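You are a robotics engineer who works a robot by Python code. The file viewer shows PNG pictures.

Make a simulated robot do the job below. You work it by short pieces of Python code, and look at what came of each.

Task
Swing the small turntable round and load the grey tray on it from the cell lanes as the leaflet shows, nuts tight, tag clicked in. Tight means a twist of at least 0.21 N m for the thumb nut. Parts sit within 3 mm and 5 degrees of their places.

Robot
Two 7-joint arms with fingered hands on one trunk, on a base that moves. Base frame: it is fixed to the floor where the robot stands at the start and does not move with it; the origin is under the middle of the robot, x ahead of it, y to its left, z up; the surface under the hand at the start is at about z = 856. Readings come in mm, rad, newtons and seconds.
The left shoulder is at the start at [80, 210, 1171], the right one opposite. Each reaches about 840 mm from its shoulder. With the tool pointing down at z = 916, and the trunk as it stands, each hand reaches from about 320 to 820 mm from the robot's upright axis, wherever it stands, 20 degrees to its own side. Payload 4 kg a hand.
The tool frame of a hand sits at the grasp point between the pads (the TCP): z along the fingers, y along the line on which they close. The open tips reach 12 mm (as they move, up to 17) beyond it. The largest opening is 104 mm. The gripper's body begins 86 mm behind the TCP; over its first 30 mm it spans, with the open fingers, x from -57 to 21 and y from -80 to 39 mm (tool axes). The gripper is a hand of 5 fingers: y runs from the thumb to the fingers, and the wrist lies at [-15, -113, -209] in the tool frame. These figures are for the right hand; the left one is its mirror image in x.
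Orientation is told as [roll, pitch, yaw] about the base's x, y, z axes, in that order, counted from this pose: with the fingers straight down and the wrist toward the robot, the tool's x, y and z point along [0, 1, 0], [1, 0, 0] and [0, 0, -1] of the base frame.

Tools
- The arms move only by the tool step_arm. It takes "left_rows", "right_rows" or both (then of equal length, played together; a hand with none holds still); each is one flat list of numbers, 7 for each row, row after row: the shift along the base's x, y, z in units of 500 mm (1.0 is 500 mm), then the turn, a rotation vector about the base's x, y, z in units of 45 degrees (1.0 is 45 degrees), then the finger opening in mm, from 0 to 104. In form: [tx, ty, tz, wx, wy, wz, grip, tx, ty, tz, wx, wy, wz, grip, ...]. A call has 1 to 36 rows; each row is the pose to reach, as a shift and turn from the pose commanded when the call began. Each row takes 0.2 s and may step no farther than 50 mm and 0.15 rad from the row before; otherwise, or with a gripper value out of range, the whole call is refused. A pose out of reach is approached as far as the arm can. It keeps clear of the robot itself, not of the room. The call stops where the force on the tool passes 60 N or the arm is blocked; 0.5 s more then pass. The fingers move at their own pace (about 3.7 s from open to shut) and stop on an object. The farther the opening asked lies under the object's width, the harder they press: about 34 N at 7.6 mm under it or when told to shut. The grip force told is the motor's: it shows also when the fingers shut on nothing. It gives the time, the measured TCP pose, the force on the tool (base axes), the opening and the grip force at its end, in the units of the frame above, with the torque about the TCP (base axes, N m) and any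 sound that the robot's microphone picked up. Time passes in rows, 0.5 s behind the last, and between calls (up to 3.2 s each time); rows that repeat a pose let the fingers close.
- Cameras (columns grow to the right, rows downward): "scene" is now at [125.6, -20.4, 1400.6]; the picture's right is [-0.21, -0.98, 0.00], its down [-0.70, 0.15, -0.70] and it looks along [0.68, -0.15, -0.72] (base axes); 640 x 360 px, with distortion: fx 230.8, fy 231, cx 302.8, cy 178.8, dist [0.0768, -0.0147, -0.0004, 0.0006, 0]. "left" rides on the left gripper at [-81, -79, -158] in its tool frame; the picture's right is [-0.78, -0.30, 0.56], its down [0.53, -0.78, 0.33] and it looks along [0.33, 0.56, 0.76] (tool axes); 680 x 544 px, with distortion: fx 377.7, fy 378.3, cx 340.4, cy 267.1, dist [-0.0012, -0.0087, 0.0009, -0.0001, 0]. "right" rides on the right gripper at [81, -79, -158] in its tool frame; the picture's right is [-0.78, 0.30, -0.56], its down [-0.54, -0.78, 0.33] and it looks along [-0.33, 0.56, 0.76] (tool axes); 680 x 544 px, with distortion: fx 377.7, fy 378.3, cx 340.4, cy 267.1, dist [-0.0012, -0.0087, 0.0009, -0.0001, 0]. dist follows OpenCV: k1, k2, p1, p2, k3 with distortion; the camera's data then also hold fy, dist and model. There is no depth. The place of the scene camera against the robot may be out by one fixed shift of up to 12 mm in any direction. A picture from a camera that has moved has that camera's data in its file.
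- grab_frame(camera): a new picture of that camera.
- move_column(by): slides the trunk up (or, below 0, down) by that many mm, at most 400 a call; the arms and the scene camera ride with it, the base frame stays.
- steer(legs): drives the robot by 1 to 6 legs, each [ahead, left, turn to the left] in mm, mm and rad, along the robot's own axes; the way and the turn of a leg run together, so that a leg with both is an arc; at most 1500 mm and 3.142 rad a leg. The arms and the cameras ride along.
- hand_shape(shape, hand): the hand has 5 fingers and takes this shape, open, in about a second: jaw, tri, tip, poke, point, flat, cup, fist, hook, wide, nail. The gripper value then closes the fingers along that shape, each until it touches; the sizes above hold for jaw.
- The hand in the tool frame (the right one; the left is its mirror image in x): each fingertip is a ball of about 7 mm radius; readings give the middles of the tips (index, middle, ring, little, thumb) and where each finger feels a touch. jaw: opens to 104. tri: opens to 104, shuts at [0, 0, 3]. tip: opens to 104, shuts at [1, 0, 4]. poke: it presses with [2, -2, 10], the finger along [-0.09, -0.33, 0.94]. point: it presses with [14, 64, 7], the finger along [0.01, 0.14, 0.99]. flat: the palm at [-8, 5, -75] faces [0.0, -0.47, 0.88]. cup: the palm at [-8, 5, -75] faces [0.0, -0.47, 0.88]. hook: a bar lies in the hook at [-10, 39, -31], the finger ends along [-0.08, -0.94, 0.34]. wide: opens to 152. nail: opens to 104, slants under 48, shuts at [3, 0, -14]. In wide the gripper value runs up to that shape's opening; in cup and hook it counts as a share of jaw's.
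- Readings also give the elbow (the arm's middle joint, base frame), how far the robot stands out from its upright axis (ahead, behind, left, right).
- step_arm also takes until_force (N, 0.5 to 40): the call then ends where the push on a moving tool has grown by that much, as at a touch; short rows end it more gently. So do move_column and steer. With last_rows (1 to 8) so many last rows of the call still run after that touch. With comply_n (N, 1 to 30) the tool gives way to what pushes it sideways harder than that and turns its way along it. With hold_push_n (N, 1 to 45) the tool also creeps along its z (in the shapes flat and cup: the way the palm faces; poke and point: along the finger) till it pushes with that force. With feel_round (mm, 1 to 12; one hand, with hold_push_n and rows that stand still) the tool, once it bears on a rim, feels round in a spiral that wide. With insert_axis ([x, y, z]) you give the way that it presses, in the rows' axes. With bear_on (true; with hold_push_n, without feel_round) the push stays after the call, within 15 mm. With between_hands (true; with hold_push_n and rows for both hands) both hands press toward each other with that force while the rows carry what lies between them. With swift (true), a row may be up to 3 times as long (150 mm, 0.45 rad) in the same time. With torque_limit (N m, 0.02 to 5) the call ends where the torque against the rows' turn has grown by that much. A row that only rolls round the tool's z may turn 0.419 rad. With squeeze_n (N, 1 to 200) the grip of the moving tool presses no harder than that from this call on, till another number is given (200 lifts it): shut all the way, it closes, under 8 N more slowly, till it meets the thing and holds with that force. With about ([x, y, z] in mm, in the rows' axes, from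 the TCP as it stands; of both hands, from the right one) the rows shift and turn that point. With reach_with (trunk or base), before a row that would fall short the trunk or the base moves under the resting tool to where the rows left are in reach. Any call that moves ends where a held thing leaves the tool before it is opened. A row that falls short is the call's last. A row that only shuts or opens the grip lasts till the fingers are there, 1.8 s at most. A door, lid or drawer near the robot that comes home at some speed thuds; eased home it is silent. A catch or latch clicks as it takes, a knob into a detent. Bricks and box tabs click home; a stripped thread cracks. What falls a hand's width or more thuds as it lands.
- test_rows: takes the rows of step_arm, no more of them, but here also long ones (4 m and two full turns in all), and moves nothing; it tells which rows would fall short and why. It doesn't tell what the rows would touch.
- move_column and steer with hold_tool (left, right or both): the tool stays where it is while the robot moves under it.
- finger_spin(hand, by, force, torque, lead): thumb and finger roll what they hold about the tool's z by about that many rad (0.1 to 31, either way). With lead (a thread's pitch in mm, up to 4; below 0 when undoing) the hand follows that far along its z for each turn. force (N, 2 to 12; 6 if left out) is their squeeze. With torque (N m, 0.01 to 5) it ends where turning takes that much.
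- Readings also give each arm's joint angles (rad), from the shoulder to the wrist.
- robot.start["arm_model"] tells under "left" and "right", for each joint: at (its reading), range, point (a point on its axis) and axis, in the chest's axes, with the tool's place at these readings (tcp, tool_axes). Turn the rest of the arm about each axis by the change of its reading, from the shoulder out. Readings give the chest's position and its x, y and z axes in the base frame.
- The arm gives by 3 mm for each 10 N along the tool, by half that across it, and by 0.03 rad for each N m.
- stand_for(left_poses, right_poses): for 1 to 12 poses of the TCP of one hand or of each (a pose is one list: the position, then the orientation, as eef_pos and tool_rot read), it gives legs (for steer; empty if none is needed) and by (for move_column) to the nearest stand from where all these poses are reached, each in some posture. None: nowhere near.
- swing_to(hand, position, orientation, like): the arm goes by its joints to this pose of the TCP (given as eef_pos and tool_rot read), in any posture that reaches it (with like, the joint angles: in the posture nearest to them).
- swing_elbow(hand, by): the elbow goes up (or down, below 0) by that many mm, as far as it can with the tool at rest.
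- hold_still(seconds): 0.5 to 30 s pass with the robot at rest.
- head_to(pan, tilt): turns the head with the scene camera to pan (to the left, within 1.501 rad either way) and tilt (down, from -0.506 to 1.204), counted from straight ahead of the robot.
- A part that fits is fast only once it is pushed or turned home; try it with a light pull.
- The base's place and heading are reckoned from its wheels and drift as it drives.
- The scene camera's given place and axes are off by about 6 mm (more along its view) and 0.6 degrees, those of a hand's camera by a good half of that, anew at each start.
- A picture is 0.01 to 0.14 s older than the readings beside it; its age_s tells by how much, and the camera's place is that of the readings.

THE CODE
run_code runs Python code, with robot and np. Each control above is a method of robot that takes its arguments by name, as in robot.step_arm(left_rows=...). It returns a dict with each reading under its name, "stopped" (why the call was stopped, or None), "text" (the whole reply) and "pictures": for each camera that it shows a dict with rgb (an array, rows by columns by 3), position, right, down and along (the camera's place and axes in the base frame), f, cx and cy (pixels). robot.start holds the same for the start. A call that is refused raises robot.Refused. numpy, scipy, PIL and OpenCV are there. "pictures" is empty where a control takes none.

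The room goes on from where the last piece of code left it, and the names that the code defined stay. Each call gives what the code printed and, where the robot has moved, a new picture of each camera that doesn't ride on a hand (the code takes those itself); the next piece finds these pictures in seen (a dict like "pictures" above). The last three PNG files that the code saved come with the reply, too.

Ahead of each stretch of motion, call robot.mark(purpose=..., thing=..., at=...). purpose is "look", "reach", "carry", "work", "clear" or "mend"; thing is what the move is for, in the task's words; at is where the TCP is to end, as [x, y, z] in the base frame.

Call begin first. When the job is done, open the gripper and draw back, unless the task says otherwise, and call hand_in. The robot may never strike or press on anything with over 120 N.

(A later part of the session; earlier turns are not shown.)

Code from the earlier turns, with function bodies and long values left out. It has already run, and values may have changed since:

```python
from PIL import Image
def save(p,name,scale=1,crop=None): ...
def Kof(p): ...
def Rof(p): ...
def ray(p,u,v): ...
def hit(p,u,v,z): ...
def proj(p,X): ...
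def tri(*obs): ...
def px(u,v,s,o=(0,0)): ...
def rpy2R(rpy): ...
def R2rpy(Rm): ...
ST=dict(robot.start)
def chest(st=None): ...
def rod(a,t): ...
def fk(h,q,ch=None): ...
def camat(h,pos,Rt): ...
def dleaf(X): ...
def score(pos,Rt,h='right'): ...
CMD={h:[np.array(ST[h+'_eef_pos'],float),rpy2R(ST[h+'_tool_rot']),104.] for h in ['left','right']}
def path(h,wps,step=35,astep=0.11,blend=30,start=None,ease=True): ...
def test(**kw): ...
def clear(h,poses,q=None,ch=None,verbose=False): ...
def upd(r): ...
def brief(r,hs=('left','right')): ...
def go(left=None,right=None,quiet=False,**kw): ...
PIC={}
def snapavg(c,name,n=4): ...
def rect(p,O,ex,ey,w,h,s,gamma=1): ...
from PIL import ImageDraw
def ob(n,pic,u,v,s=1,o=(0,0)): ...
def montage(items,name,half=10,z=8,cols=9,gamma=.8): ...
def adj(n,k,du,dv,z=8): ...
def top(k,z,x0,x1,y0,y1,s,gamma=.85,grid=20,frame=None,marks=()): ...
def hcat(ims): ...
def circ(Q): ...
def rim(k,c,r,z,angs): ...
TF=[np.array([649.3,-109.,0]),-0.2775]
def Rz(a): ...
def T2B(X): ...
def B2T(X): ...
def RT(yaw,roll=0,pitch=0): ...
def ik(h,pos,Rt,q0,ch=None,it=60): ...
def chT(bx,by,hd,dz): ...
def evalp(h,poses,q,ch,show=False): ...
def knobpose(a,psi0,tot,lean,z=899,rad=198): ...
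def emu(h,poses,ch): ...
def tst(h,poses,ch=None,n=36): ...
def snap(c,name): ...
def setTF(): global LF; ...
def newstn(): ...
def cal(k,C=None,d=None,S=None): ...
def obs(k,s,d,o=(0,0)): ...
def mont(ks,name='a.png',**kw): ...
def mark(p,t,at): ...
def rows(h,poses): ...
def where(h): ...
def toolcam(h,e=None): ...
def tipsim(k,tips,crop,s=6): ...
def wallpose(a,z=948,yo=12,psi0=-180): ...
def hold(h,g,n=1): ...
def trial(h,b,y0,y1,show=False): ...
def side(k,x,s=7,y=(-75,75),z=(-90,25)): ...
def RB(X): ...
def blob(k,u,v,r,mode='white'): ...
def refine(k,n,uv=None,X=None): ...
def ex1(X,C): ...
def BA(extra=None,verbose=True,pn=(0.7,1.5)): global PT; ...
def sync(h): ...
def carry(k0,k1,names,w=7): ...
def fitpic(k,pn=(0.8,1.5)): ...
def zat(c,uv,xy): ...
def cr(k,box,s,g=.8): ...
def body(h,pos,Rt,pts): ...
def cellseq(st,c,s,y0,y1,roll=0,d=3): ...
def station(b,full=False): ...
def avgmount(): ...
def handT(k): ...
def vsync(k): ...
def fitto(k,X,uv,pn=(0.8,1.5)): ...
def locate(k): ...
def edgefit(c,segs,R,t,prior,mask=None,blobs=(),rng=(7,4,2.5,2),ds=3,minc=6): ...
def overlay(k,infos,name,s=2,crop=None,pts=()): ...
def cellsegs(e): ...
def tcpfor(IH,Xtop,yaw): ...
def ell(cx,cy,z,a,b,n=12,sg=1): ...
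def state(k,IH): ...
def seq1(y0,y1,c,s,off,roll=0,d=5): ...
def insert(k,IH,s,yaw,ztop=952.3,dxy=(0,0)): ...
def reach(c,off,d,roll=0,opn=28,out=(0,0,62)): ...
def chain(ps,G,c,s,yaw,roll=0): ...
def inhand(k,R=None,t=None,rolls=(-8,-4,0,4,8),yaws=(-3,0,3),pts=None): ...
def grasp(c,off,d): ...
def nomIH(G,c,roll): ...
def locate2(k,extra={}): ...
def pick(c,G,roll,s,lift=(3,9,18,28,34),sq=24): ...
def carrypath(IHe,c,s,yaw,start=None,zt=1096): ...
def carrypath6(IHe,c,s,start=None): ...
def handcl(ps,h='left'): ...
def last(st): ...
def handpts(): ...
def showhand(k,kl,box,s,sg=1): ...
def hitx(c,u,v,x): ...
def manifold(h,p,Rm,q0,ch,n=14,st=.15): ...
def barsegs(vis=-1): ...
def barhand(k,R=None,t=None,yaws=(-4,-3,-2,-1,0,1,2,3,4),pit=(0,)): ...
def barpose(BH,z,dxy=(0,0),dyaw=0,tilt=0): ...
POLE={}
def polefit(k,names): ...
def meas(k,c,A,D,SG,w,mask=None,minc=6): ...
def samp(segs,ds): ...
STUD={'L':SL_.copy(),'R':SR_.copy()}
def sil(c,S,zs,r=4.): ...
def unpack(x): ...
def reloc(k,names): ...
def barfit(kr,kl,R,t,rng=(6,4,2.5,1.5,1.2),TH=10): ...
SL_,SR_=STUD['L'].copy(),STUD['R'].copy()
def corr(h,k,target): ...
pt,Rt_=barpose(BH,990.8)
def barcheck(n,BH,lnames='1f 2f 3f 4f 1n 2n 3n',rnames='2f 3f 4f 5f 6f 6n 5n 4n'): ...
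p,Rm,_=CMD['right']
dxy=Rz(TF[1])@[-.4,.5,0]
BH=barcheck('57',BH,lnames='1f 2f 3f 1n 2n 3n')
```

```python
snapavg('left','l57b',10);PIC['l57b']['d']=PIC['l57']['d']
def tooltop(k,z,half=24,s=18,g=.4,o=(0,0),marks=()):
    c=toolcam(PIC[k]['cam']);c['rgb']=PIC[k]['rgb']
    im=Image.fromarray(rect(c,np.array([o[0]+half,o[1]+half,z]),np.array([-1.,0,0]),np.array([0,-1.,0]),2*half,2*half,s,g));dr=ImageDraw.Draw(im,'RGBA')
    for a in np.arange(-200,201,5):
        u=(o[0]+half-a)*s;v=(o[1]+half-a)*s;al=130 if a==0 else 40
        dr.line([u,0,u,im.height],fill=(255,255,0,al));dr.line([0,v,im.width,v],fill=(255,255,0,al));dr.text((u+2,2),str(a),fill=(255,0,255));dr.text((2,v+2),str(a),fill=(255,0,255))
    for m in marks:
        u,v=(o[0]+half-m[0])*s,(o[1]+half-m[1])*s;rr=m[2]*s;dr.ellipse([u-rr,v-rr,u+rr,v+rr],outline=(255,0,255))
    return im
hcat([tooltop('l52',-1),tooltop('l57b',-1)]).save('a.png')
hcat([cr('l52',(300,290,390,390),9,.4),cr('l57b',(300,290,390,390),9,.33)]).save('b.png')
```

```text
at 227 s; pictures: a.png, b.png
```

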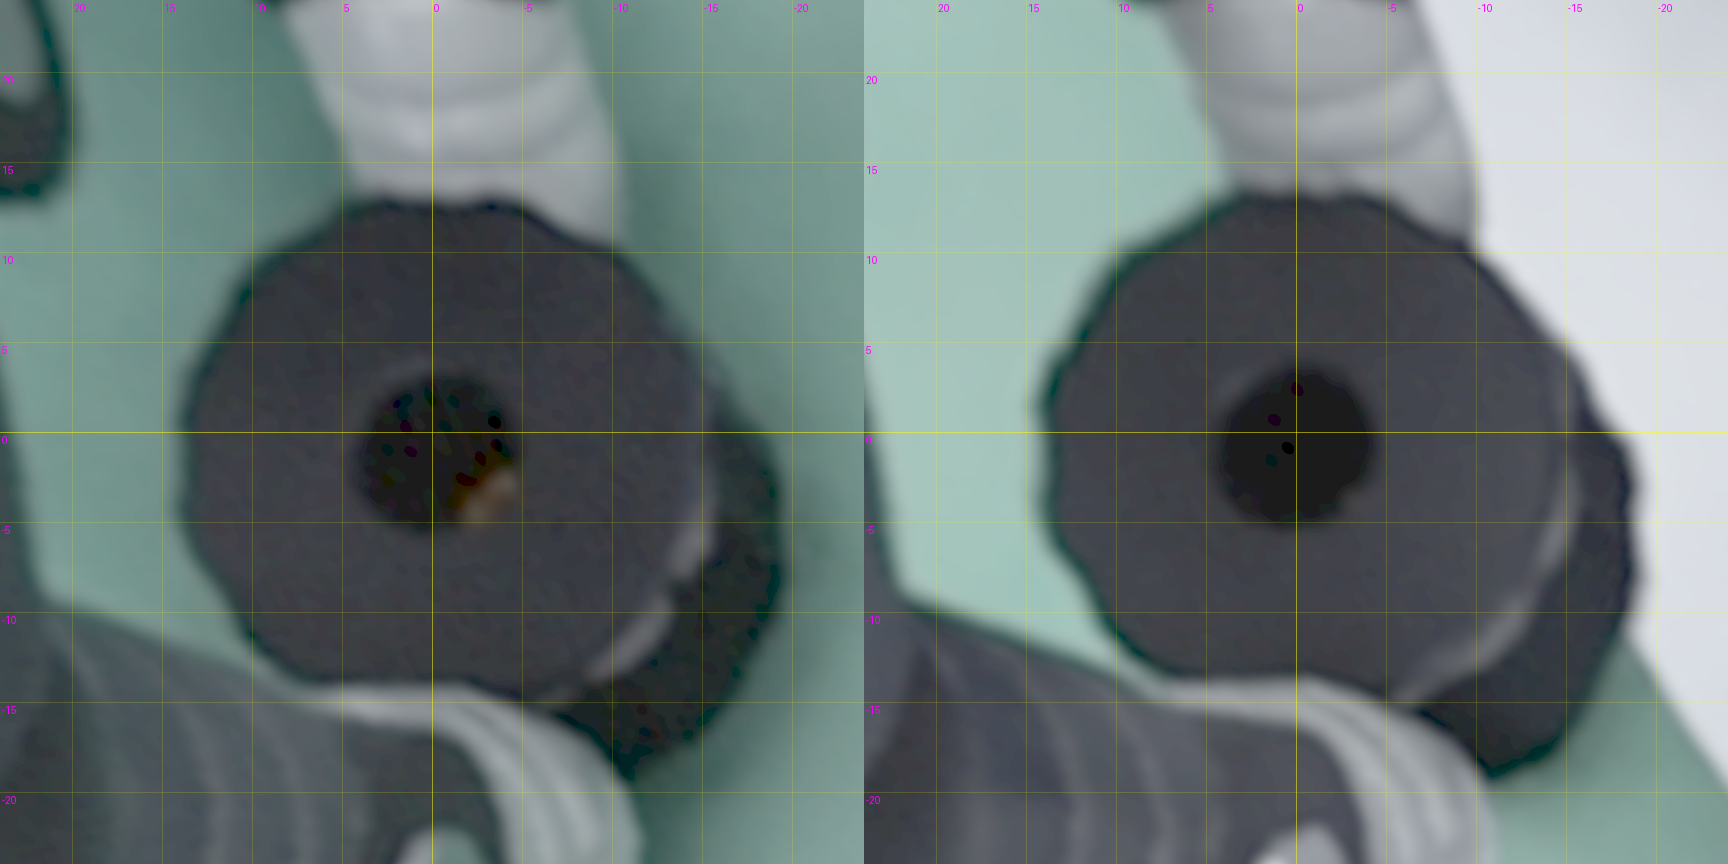

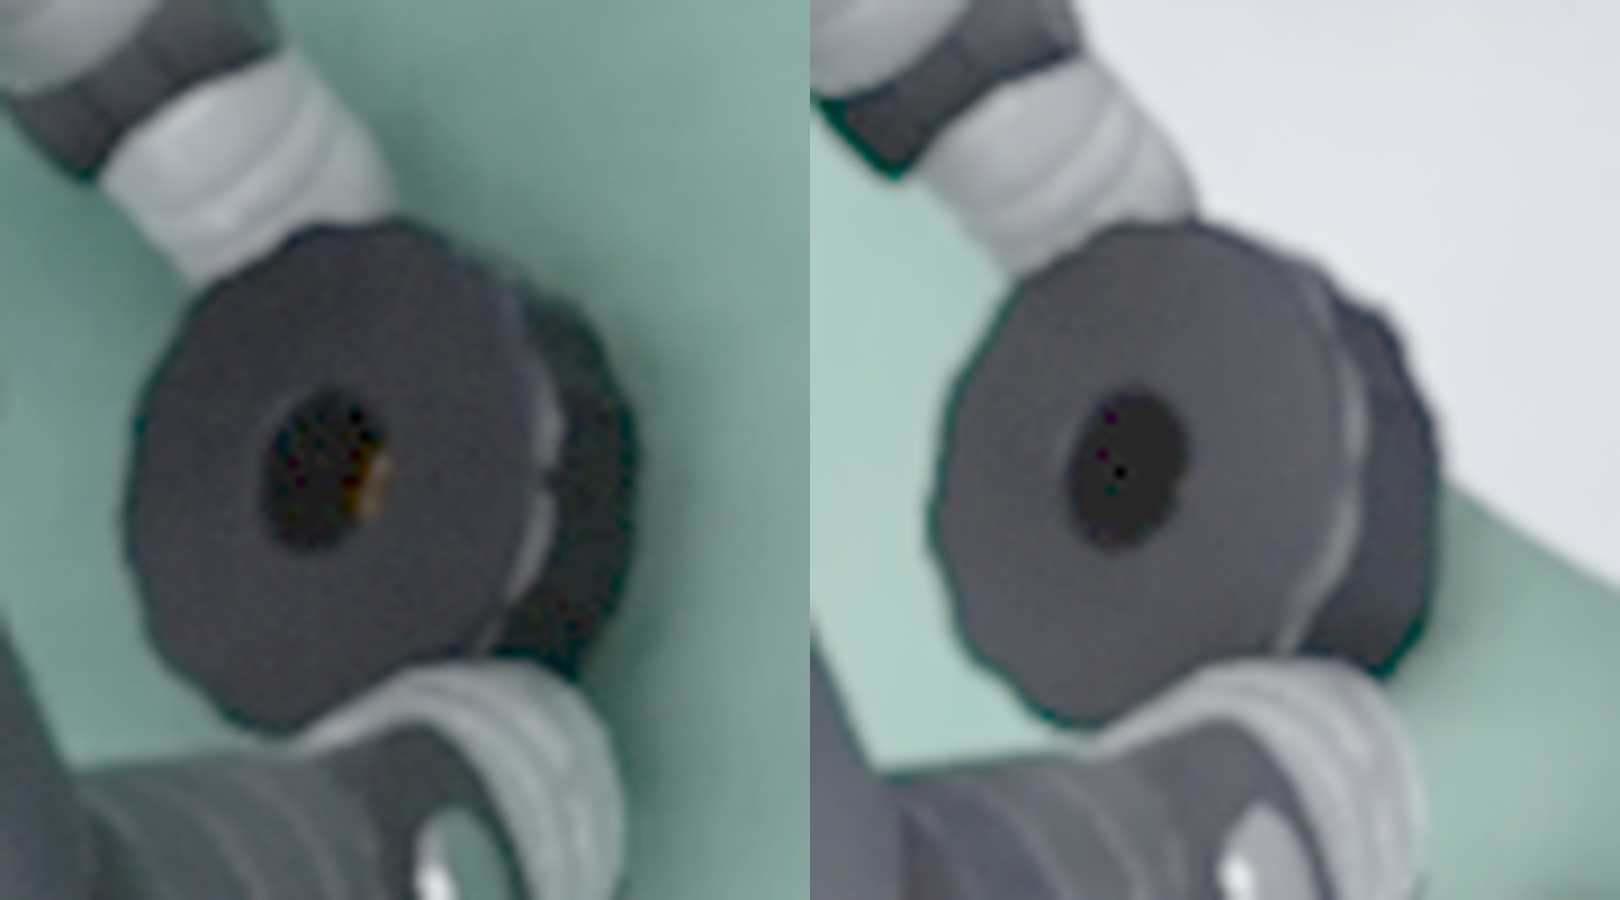

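```python
p,Rm,_=CMD['right']
psR=[(p+[0,0,.5],Rm,24),(p+[0,0,2],Rm,30),(p+[0,0,5],Rm,36),(p+[0,0,12],Rm,42)]
psR+=path('right',[(p+[0,0,55],RT(175),48,16),(T2B([25,-80,1065]),RT(105),55)],start=psR[-1],astep=.12,blend=25)
vsync('l57');NT=np.array([0,-.8,-1.])
def nutpose(s,ztop,yaw,NT=NT): Rl=RT(yaw);return T2B(np.r_[STUD[s][:2],ztop])-Rl@NT,Rl,0
psL=hold('left',0,5)+path('left',[nutpose('L',1012,-25),nutpose('L',999,-25)+(4,)],step=12,blend=8)
tR,tL=tst('right',psR),tst('left',psL);eR=evalp('right',psR,ST['right_joint angles'],chest());print(len(psR),len(psL),tR,tL,eR)
assert 'every row' in tR and 'every row' in tL and eR[0]>30
mark('clear','bar',psR[-1][0])
r=go(left=psL,right=psR);where('left');where('right')
snapavg('right','r58');snapavg('left','l58');save(PIC['r58'],'a.png',2);save(PIC['l58'],'b.png',2)
```

```text
seen hand at [ -22.   224.6 1016. ] [  0.1  -0.  -44.9]
18 17 every row is in reach every row is in reach (np.float64(104.52922076431739), np.float64(1.2083594210557623e-09), np.float64(0.5903235286325816), array([ 0.883,  1.41 , -1.836,  1.759,  1.855, -0.868, -0.881]))
t: 232.2 | left_eef_pos: [644.0, 38.4, 998.1] | left_tool_rot: [-0.001, -0.002, -0.713] | left_wrist_force: [0.1, 0.3, 0.2] | left_ft_torque: [0.03, 0.02, 0.02] | left_width: 23.6 | left_grip_force: 6.0 | left_shape: tip | left_touch: [[-0.9, 12.5, 2.9], -, -, -, [1.5, -14.4, 4.2]] | left_joint angles: [-1.621, 0.356, 1.929, 2.019, 0.229, -1.564, -1.045] | left_elbow: [312.5, 4.3, 1099.0] | right_eef_pos: [652.3, -194.9, 1064.3] | right_tool_rot: [0.004, -0.005, 1.556] | right_wrist_force: [-0.1, 0.1, -0.6] | right_ft_torque: [0.01, 0.01, -0.05] | right_width: 53.2 | right_grip_force: 0.0 | right_shape: jaw | right_joint angles: [0.883, 1.428, -1.85, 1.766, 1.878, -0.85, -0.887] | right_elbow: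 [501.2, -551.9, 1342.8] | left joints allow a turn about the tool's z of: [0.698, -1.222] | right joints allow a turn about the tool's z of: [0.349, -2.618] | robot x, y, heading: [255.3, -96.6, -0.016] | chest position: [256.8, -96.8, 1379.6]
left T pos [-48.1 140.9 998.1] rpy [ -0.1  -0.1 -25. ] F [0.  0.3 0.2] Tq [0.02 0.03 0.02] w 23.6 gf 6.0 tips [[-0.2, 17.4, 3.7], [8.7, -2.3, -58.8], [24.6, -4.0, -65.0], [36.6, -6.0, -70.1], [0.1, -20.9, 4.0]]
right T pos [  23.8  -81.2 1064.3] rpy [  0.2  -0.3 105. ] F [-0.1  0.1 -0.6] Tq [ 0.01  0.01 -0.05] w 53.2 gf 0.0 tips [[6.2, 34.2, 4.3], [-10.8, 33.5, 3.7], [-28.3, 35.9, 0.5], [-41.5, 35.7, -12.5], [-0.4, -34.8, 2.9]]
at 232 s; pictures: scene, a.png, b.png
```

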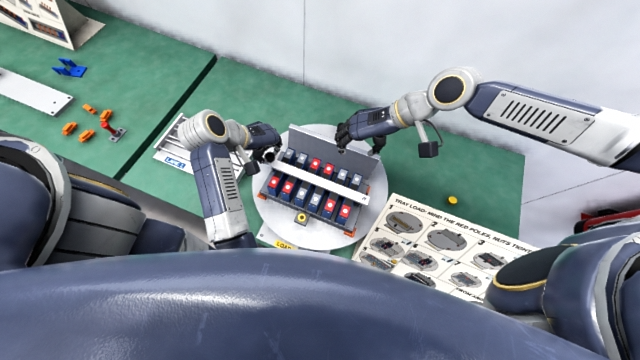

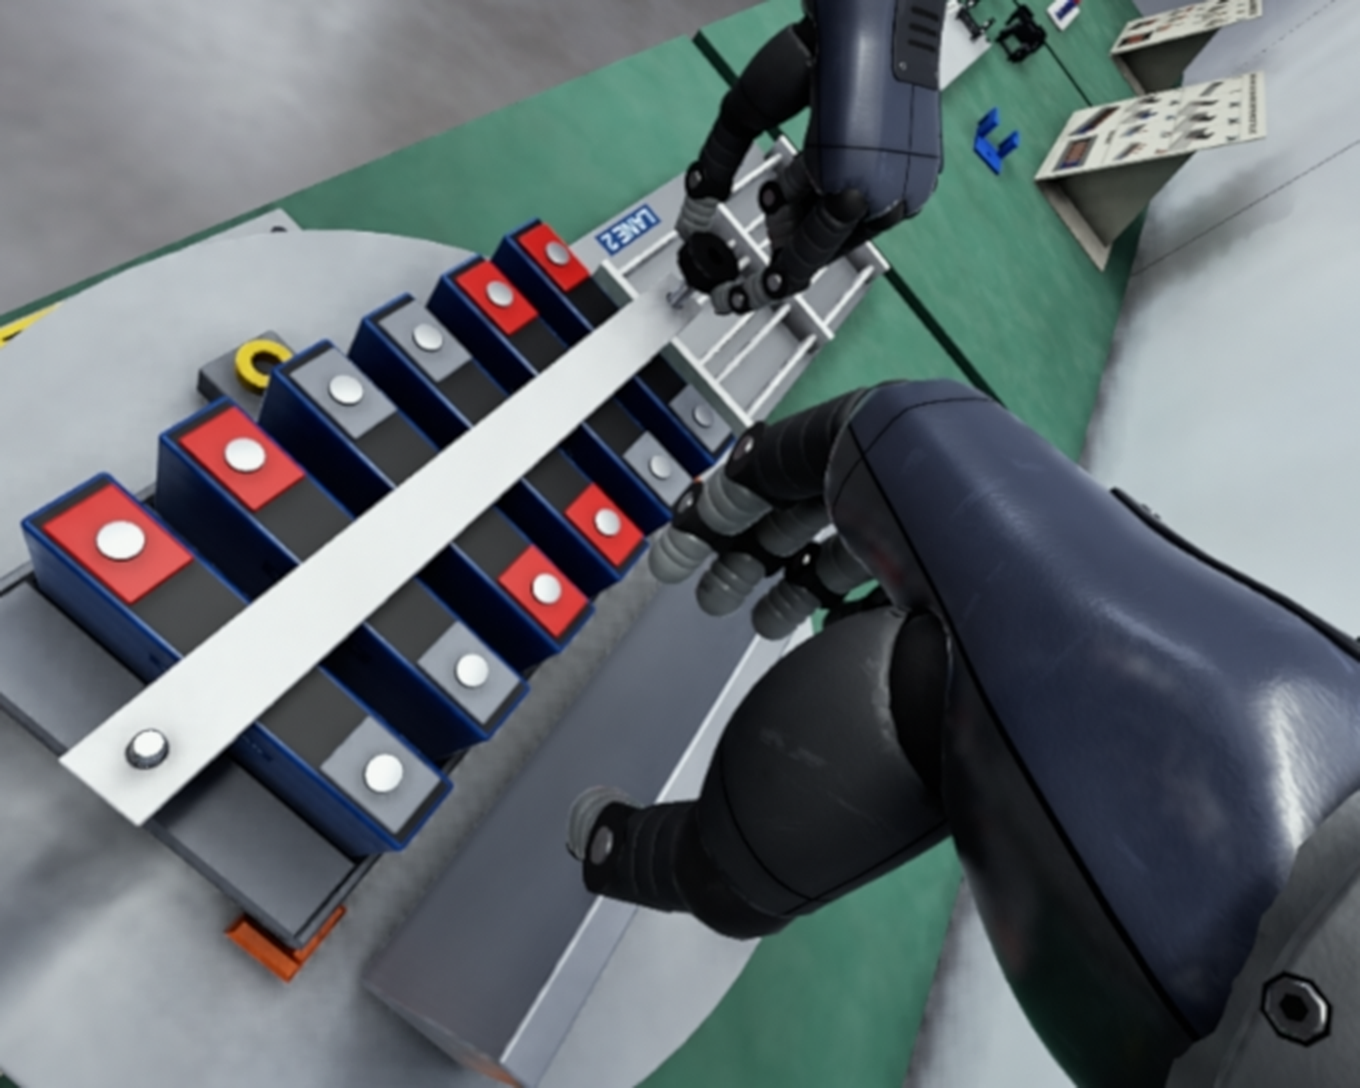

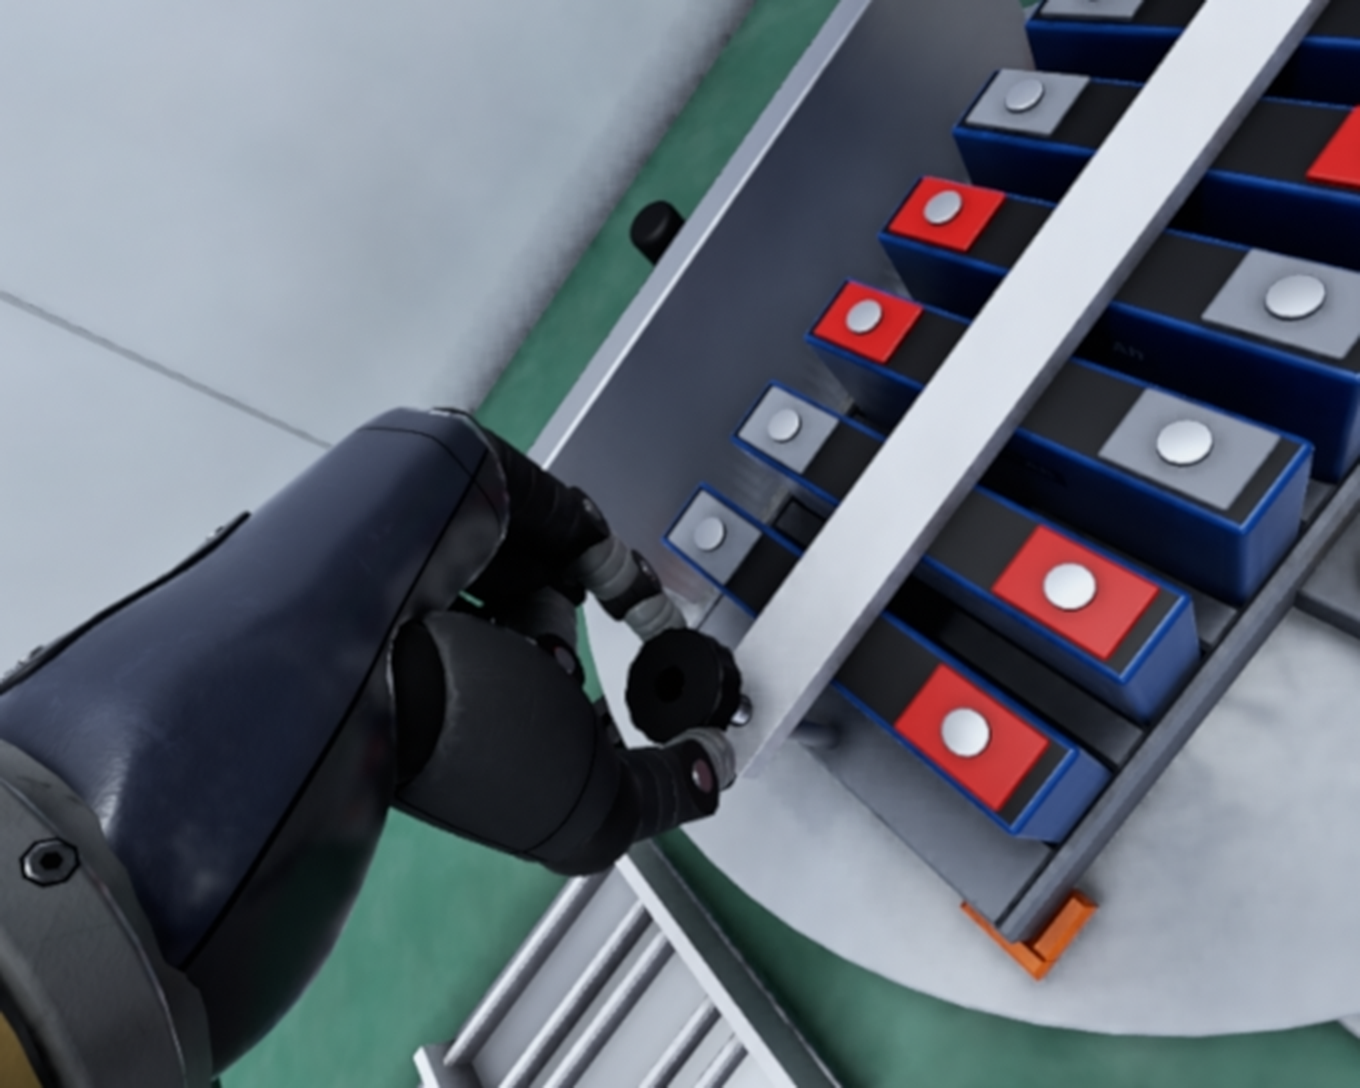

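```python
ALLP=' '.join(POLE);LN='1f 2f 3f 4f 5f 1n 2n 3n 4n'
reloc('r58',ALLP);reloc('l58',LN)
p,Rm=handT('l58');nt=p+Rm@NT;print('hand',p.round(2),np.degrees(R2rpy(Rm)).round(2),'nut top - stud top',(nt-STUD['L']).round(2))
Rb0=Rz(np.radians(-.2))@np.array([[0,-1,0],[-1,0,0],[0,0,-1.]])
_,inf=barfit('r58','l58',Rb0,np.r_[(SL_+SR_)[:2]/2,963.5],rng=(4,2.5,2))
print('SR from above',hit(cal('r58'),*px(148,745,2),978),STUD['R'])
def ring(c,ctr,r,n=24,Rm=np.eye(3)): th=np.linspace(0,2*np.pi,n,endpoint=False);return proj(c,ctr+np.c_[r*np.cos(th),r*np.sin(th),0*th]@Rm.T)
def nutview(kr,kl,nt,s,name='a.png',g=.5):
    ims=[]
    for k,half,sc in ((kr,32,14),(kl,50,9)):
        c=cal(k);u,v=proj(c,(nt+STUD[s])/2-[0,0,5])[0].round().astype(int);box=(u-half,v-half,u+half,v+half);im=cr(k,box,sc,g);dr=ImageDraw.Draw(im)
        for pts,col in ((np.r_[ring(c,nt,4.4,12),ring(c,nt,14.3),ring(c,nt-[0,0,10],14.8)],(255,255,0)),(np.r_[ring(c,STUD[s],3.1,10),ring(c,np.r_[STUD[s][:2],BARZ],4.0,12)],(255,0,255))):
            for a,b in (pts-box[:2]+.5)*sc-.5: dr.ellipse([a-2,b-2,a+2,b+2],fill=col)
        ims.append(im)
    hcat(ims).save(name)
BARZ=963.5
nutview('r58','l58',nt,'L')
```

```text
r58 [ 0.6  0.9  0.5 -1.8  0.3  0.4] {'1n': 0.1, '1f': 0.2, '2n': 0.1, '2f': 0.0, '3n': 0.2, '3f': 0.1, '4n': 0.1, '4f': 0.0, '5n': 0.1, '5f': 0.0, '6n': 0.1, '6f': 0.1}
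l58 [-1.3  1.8  0.4  0.8 -1.1 -1.1] {'1f': 0.1, '2f': 0.0, '3f': 0.1, '4f': 0.1, '5f': 0.2, '1n': 0.1, '2n': 0.1, '3n': 0.4, '4n': 0.1}
hand [-48.41 141.37 997.34] [ -0.08  -0.13 -24.89] nut top - stud top [-0.99 -0.89 20.4 ]
r58 285 med 0.4 p90 1.1
l58 82 med 0.28 p90 0.74
bar [-49.02  -3.71 963.03] roll,pitch,yaw [ 0.83  0.62 -0.08] 
 hole bottom - stud top: R [  0.51  -0.17 -23.33] L [ -0.93  -0.42 -26.48]
 in tool [ 51.3  93.4 101.3] [  1.25   0.8  -75.15]
SR from above [ -48.728 -149.891  978.   ] [ -49.181 -149.636  977.943]
at 232 s; pictures: a.png
```

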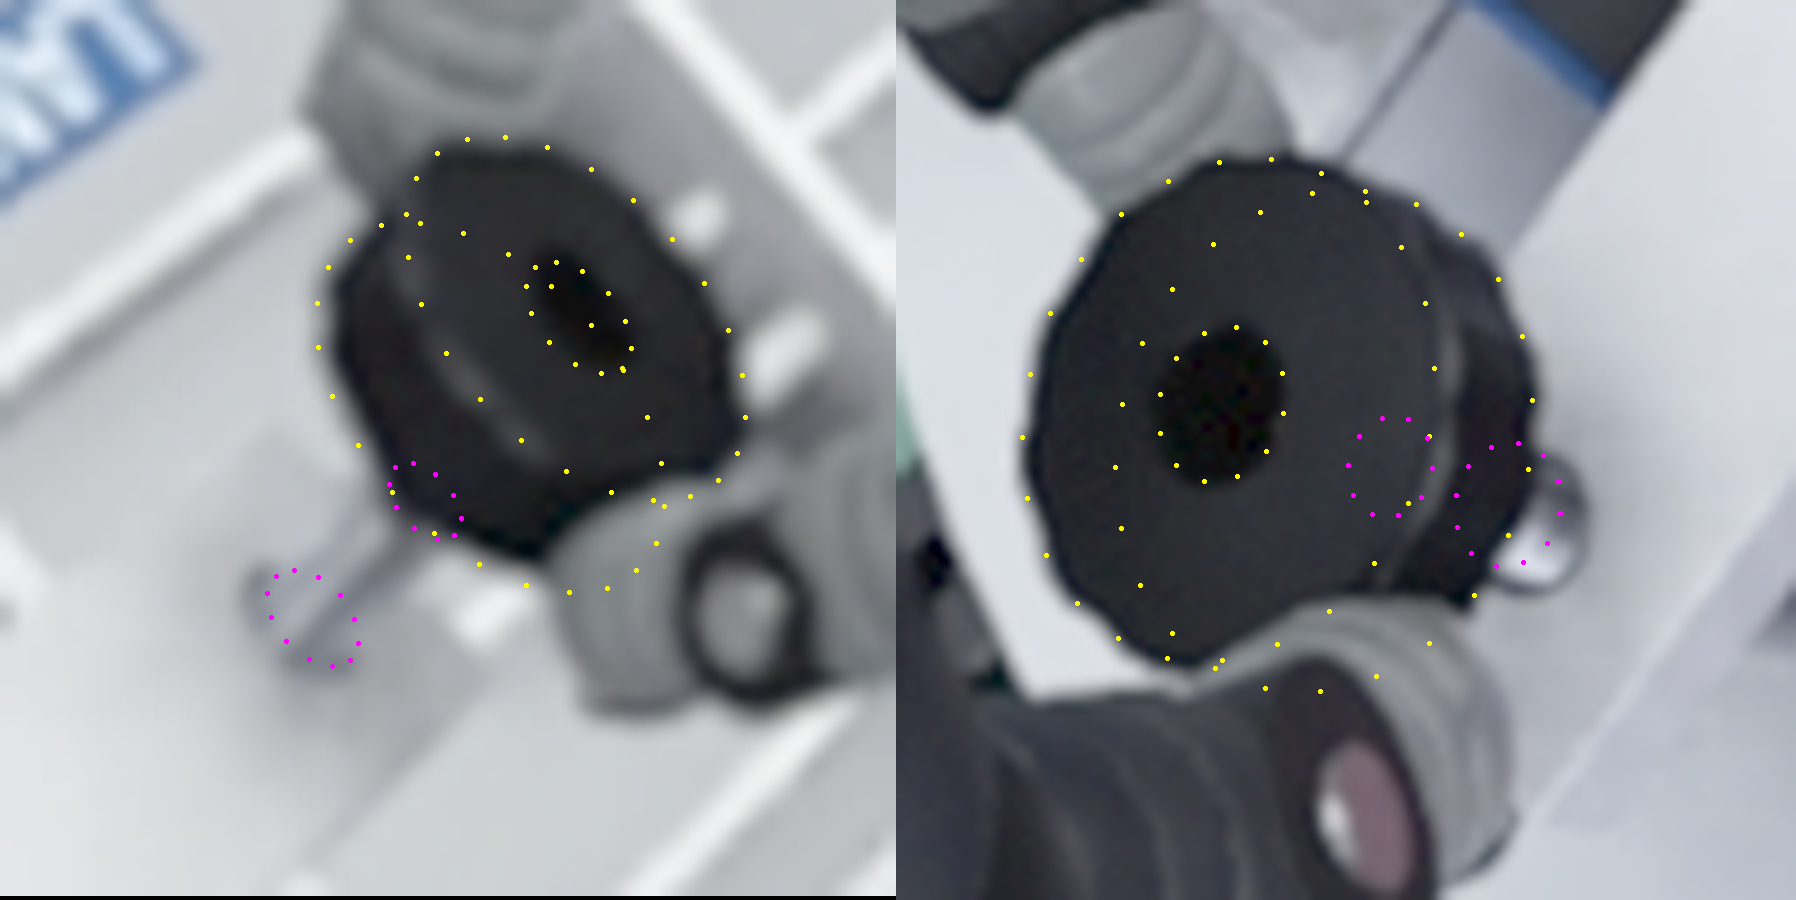

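```python
BARZ=962.5
print(hit(cal('l57'),*px(1393-1144,768,3.3,(380,0)),978),STUD['L'])
vsync('l58')
psL=[nutpose('L',z,-25) for z in (997,995.5,994.3,993,991.7,990.4,989.2,988,987)]
mark('carry','thumb nut',psL[-1][0])
r=go(left=psL,until_force=2.5);where('left')
def nutcheck(n,s,LN,NT=NT,RN=None):
    kr,kl='r'+n,'l'+n;snapavg('right',kr);snapavg('left',kl);reloc(kr,RN or ALLP);reloc(kl,LN)
    p,Rm=handT(kl);nt=p+Rm@NT;print('hand',p.round(2),np.degrees(R2rpy(Rm)).round(2),'nut top - stud top',(nt-STUD[s]).round(2));nutview(kr,kl,nt,s)
nutcheck('59','L',LN)
```

```text
[-49.277 143.26  978.   ] [-48.149 142.597 977.943]
seen hand at [-48.4 141.4 997.3] [ -0.1  -0.1 -24.9]
t: 234.4 | left_eef_pos: [645.6, 37.4, 985.7] | left_tool_rot: [-0.001, -0.002, -0.713] | left_wrist_force: [-0.9, 1.7, -0.2] | left_ft_torque: [0.05, 0.0, 0.04] | left_width: 23.7 | left_grip_force: 6.4 | left_shape: tip | left_touch: [[-0.6, 12.2, 3.8], -, -, -, [1.5, -15.8, 2.4]] | left_joint angles: [-1.59, 0.414, 1.95, 1.988, 0.197, -1.538, -1.122] | left_elbow: [315.7, -15.8, 1105.2] | left joints allow a turn about the tool's z of: [0.873, -1.222] | robot x, y, heading: [255.3, -96.6, -0.016] | chest position: [256.5, -96.4, 1379.1]
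left T pos [-46.3 140.4 985.7] rpy [ -0.1  -0.1 -25. ] F [-1.3  1.4 -0.2] Tq [0.05 0.01 0.04] w 23.7 gf 6.4 tips [[-0.2, 17.4, 3.7], [8.7, -2.3, -58.8], [24.6, -4.0, -65.0], [36.6, -6.0, -70.1], [0.1, -20.9, 4.0]]
r59 [ 0.6  0.5  0.7 -1.6  0.4  0.5] {'1n': 0.0, '1f': 0.3, '2n': 0.1, '2f': 0.1, '3n': 0.1, '3f': 0.0, '4n': 0.0, '4f': 0.1, '5n': 0.1, '5f': 0.0, '6n': 0.1, '6f': 0.1}
l59 [-1.2  1.1 -0.4  1.3 -0.7 -2.2] {'1f': 0.1, '2f': 0.0, '3f': 0.1, '4f': 0.1, '5f': 0.2, '1n': 0.1, '2n': 0.2, '3n': 0.4, '4n': 0.1}
hand [-47.07 141.85 986.18] [ -0.06  -0.14 -24.85] nut top - stud top [ 0.36 -0.41  9.24]
at 234 s; pictures: scene, a.png
```

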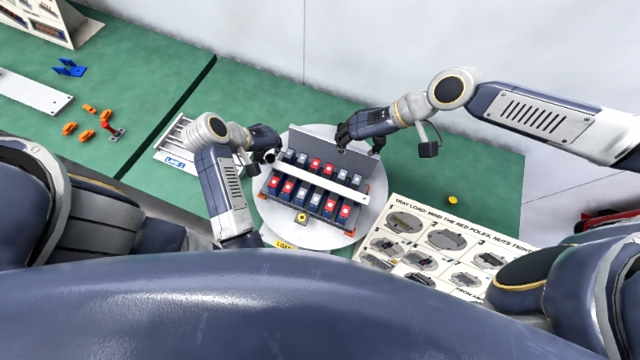

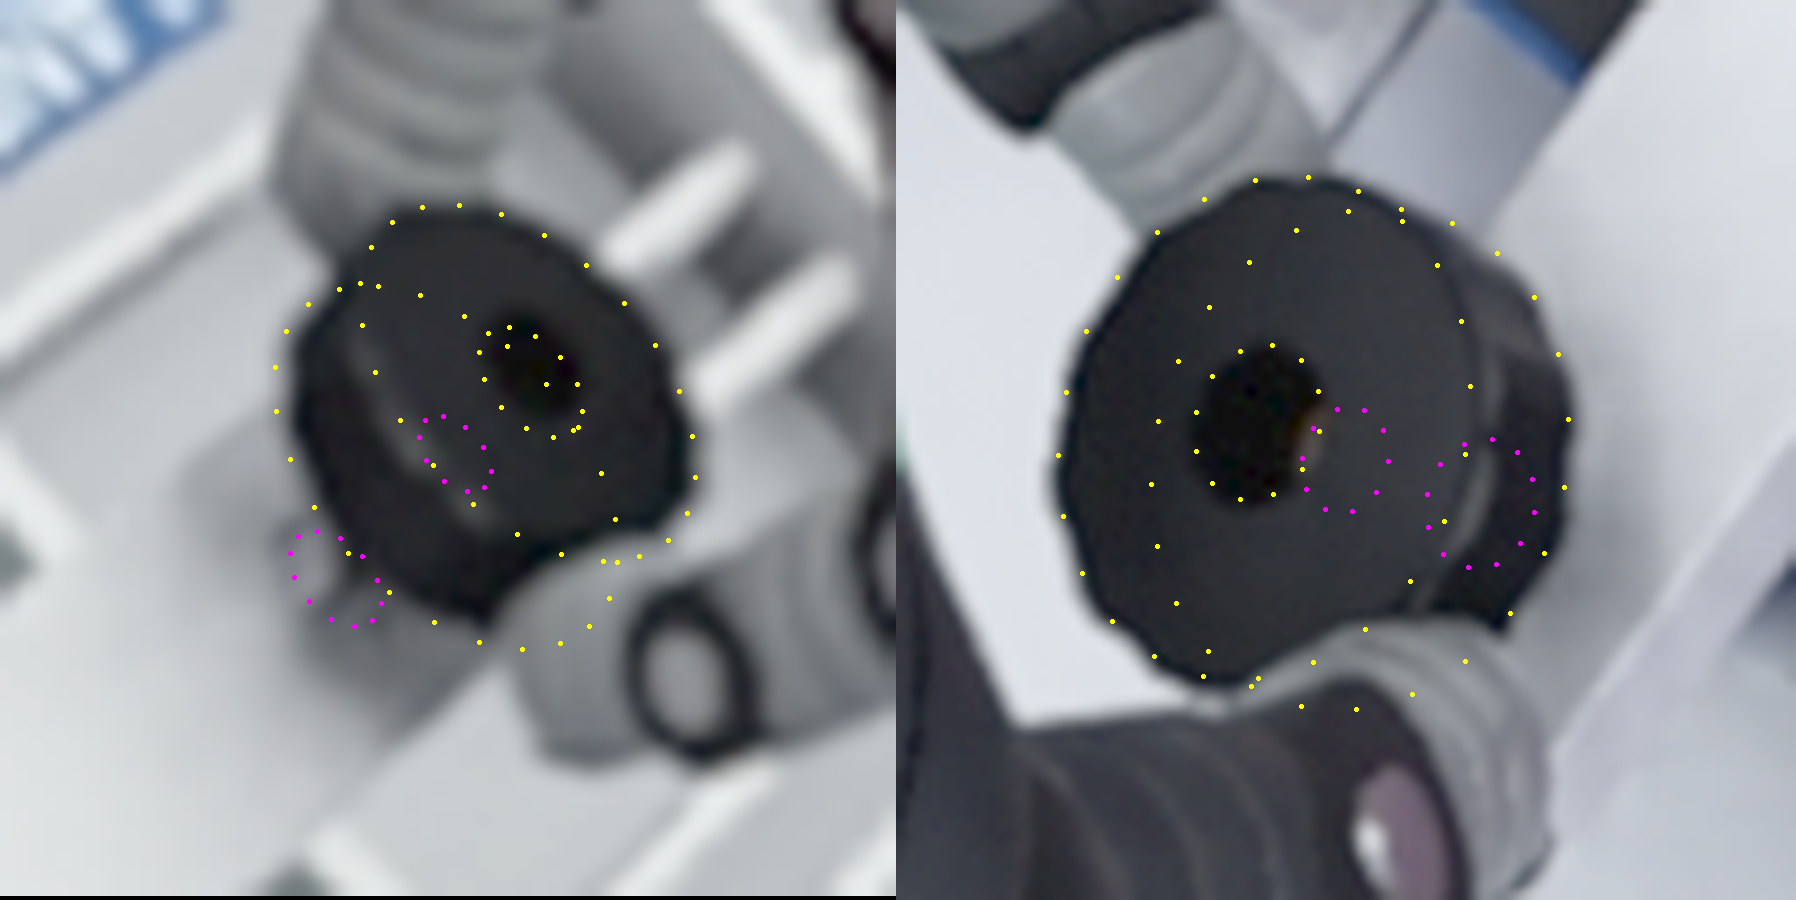

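```python
STUD['L'][:2]=[-48.8,143.1]
psL=[nutpose('L',z,-25) for z in (986.3,985.5,984.7,983.9,983.1,982.3,981.5,980.7,980)]
r=go(left=psL,until_force=2.5);where('left')
nutcheck('60','L',LN)
```

```text
STOPPED stopped in row 8 (left hand): the force on the tool changed by as much as was asked; the commanded pose now lies on the row's line, as far along as the tool got
t: 236.6 | left_eef_pos: [644.0, 38.4, 983.2] | left_tool_rot: [-0.001, -0.002, -0.713] | left_wrist_force: [-0.2, 1.0, 1.7] | left_ft_torque: [0.01, 0.01, 0.01] | left_width: 24.2 | left_grip_force: 6.0 | left_shape: tip | left_touch: [[-1.3, 12.6, 4.1], -, -, -, [2.0, -15.7, 3.3]] | left_joint angles: [-1.595, 0.415, 1.965, 1.979, 0.204, -1.529, -1.136] | left_elbow: [315.5, -12.0, 1108.7] | left joints allow a turn about the tool's z of: [0.873, -1.396] | robot x, y, heading: [255.3, -96.6, -0.016] | chest position: [256.4, -96.9, 1379.1] | stopped in row 8 (left hand): the force on the tool changed by as much as was asked; the commanded pose now lies on the row's line, as far along as the tool got
left T pos [-48.1 140.9 983.2] rpy [ -0.1  -0.1 -25. ] F [-0.5  0.9  1.7] Tq [0.01 0.01 0.01] w 24.2 gf 6.0 tips [[-0.2, 17.4, 3.7], [8.7, -2.3, -58.8], [24.6, -4.0, -65.0], [36.6, -6.0, -70.1], [0.1, -20.9, 4.0]]
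r60 [ 0.7  0.7  0.8 -1.5  0.2  0.2] {'1n': 0.1, '1f': 0.2, '2n': 0.1, '2f': 0.2, '3n': 0.1, '3f': 0.0, '4n': 0.0, '4f': 0.0, '5n': 0.1, '5f': 0.0, '6n': 0.1, '6f': 0.1}
l60 [-0.4  2.3 -0.   1.3 -0.8 -1.2] {'1f': 0.1, '2f': 0.1, '3f': 0.0, '4f': 0.1, '5f': 0.2, '1n': 0.1, '2n': 0.2, '3n': 0.4, '4n': 0.1}
hand [-47.49 142.68 981.4 ] [ -0.09  -0.12 -24.9 ] nut top - stud top [ 0.59 -0.08  4.46]
at 237 s; pictures: scene, a.png
```

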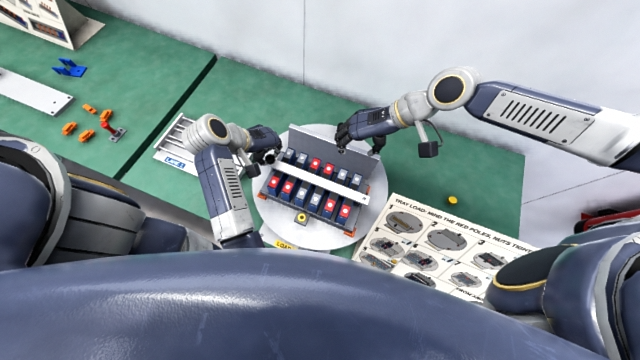

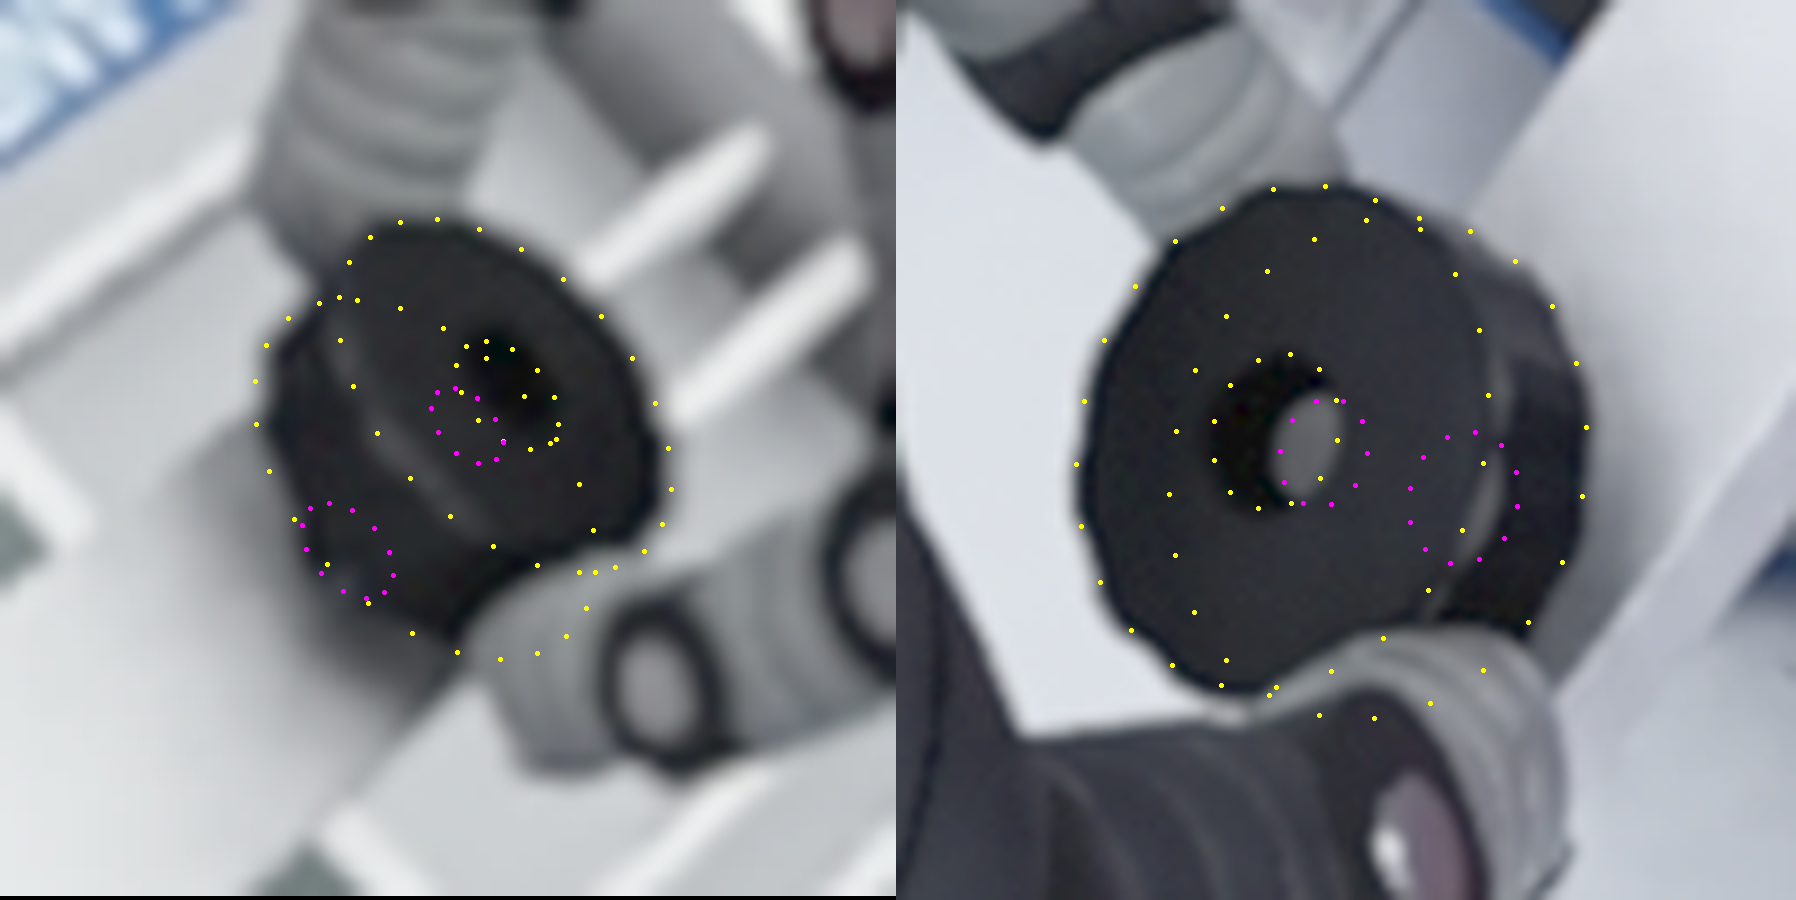

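```python
mark('work','thumb nut',nutpose('L',977.5,-25)[0])
r=robot.finger_spin(hand='left',by=6.3,force=6,lead=1.25);upd(r);print(r['text']);where('left');sync('left')
nutcheck('61','L',LN)
```

```text
t: 261.0
left_eef_pos: [644.7, 39.2, 980.0]
left_tool_rot: [-0.002, -0.001, -0.721]
left_wrist_force: [-0.3, -0.3, 0.1]
left_ft_torque: [-0.01, 0.03, -0.02]
left_width: 31.5
left_grip_force: 0.1
left_shape: tip
left_fingertips: [[-1.3, 22.4, 3.9], [8.2, -2.3, -51.6], [24.7, -4.6, -59.7], [36.3, -7.3, -65.3], [-0.1, -26.1, 2.1]]
left_joint angles: [-1.595, 0.412, 1.963, 1.974, 0.208, -1.531, -1.141]
left_elbow: [315.8, -14.8, 1103.4]
right_eef_pos: [652.1, -194.9, 1064.3]
right_tool_rot: [0.004, -0.005, 1.556]
right_wrist_force: [0.0, 0.1, 0.0]
right_ft_torque: [-0.01, 0.01, -0.03]
right_width: 53.2
right_grip_force: 0.0
right_shape: jaw
right_fingertips: [[6.2, 34.2, 4.3], [-10.8, 33.5, 3.7], [-28.3, 35.9, 0.5], [-41.5, 35.7, -12.5], [-0.4, -34.8, 2.9]]
right_joint angles: [0.885, 1.428, -1.85, 1.768, 1.878, -0.85, -0.887]
right_elbow: [501.2, -551.9, 1342.8]
trunk travel left (down, up): [-754.0, 86.0]
robot x, y, heading: [255.3, -96.6, -0.016]
stands out: [469.0, 270.0, 283.0, 520.0]
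chest position: [256.7, -96.9, 1379.1]
chest axes: [[0.9999, -0.0149, -0.002], [0.0149, 0.9999, 0.0007], [0.002, -0.0008, 1.0]]
head pan, tilt: [0.15, 1.15]
fingers rolled: 6.283
strokes: 12
left T pos [-47.6 141.9 980. ] rpy [ -0.1  -0.1 -25.4] F [-0.2 -0.4  0.1] Tq [-0.02  0.03 -0.02] w 31.5 gf 0.1 tips [[-1.3, 22.4, 3.9], [8.2, -2.3, -51.6], [24.7, -4.6, -59.7], [36.3, -7.3, -65.3], [-0.1, -26.1, 2.1]]
r61 [ 0.7  0.9  0.8 -0.6 -0.1 -0.9] {'1n': 0.1, '1f': 0.2, '2n': 0.1, '2f': 0.1, '3n': 0.1, '3f': 0.0, '4n': 0.1, '4f': 0.0, '5n': 0.1, '5f': 0.0, '6n': 0.1, '6f': 0.2}
l61 [ 0.5  1.1  0.6 -0.1 -0.6 -3. ] {'1f': 0.1, '2f': 0.1, '3f': 0.1, '4f': 0.0, '5f': 0.1, '1n': 0.2, '2n': 0.2, '3n': 0.3, '4n': 0.1}
hand [-47.68 142.47 980.04] [ -0.13  -0.08 -25.25] nut top - stud top [ 0.4  -0.28  3.09]
at 261 s; pictures: scene, a.png
```

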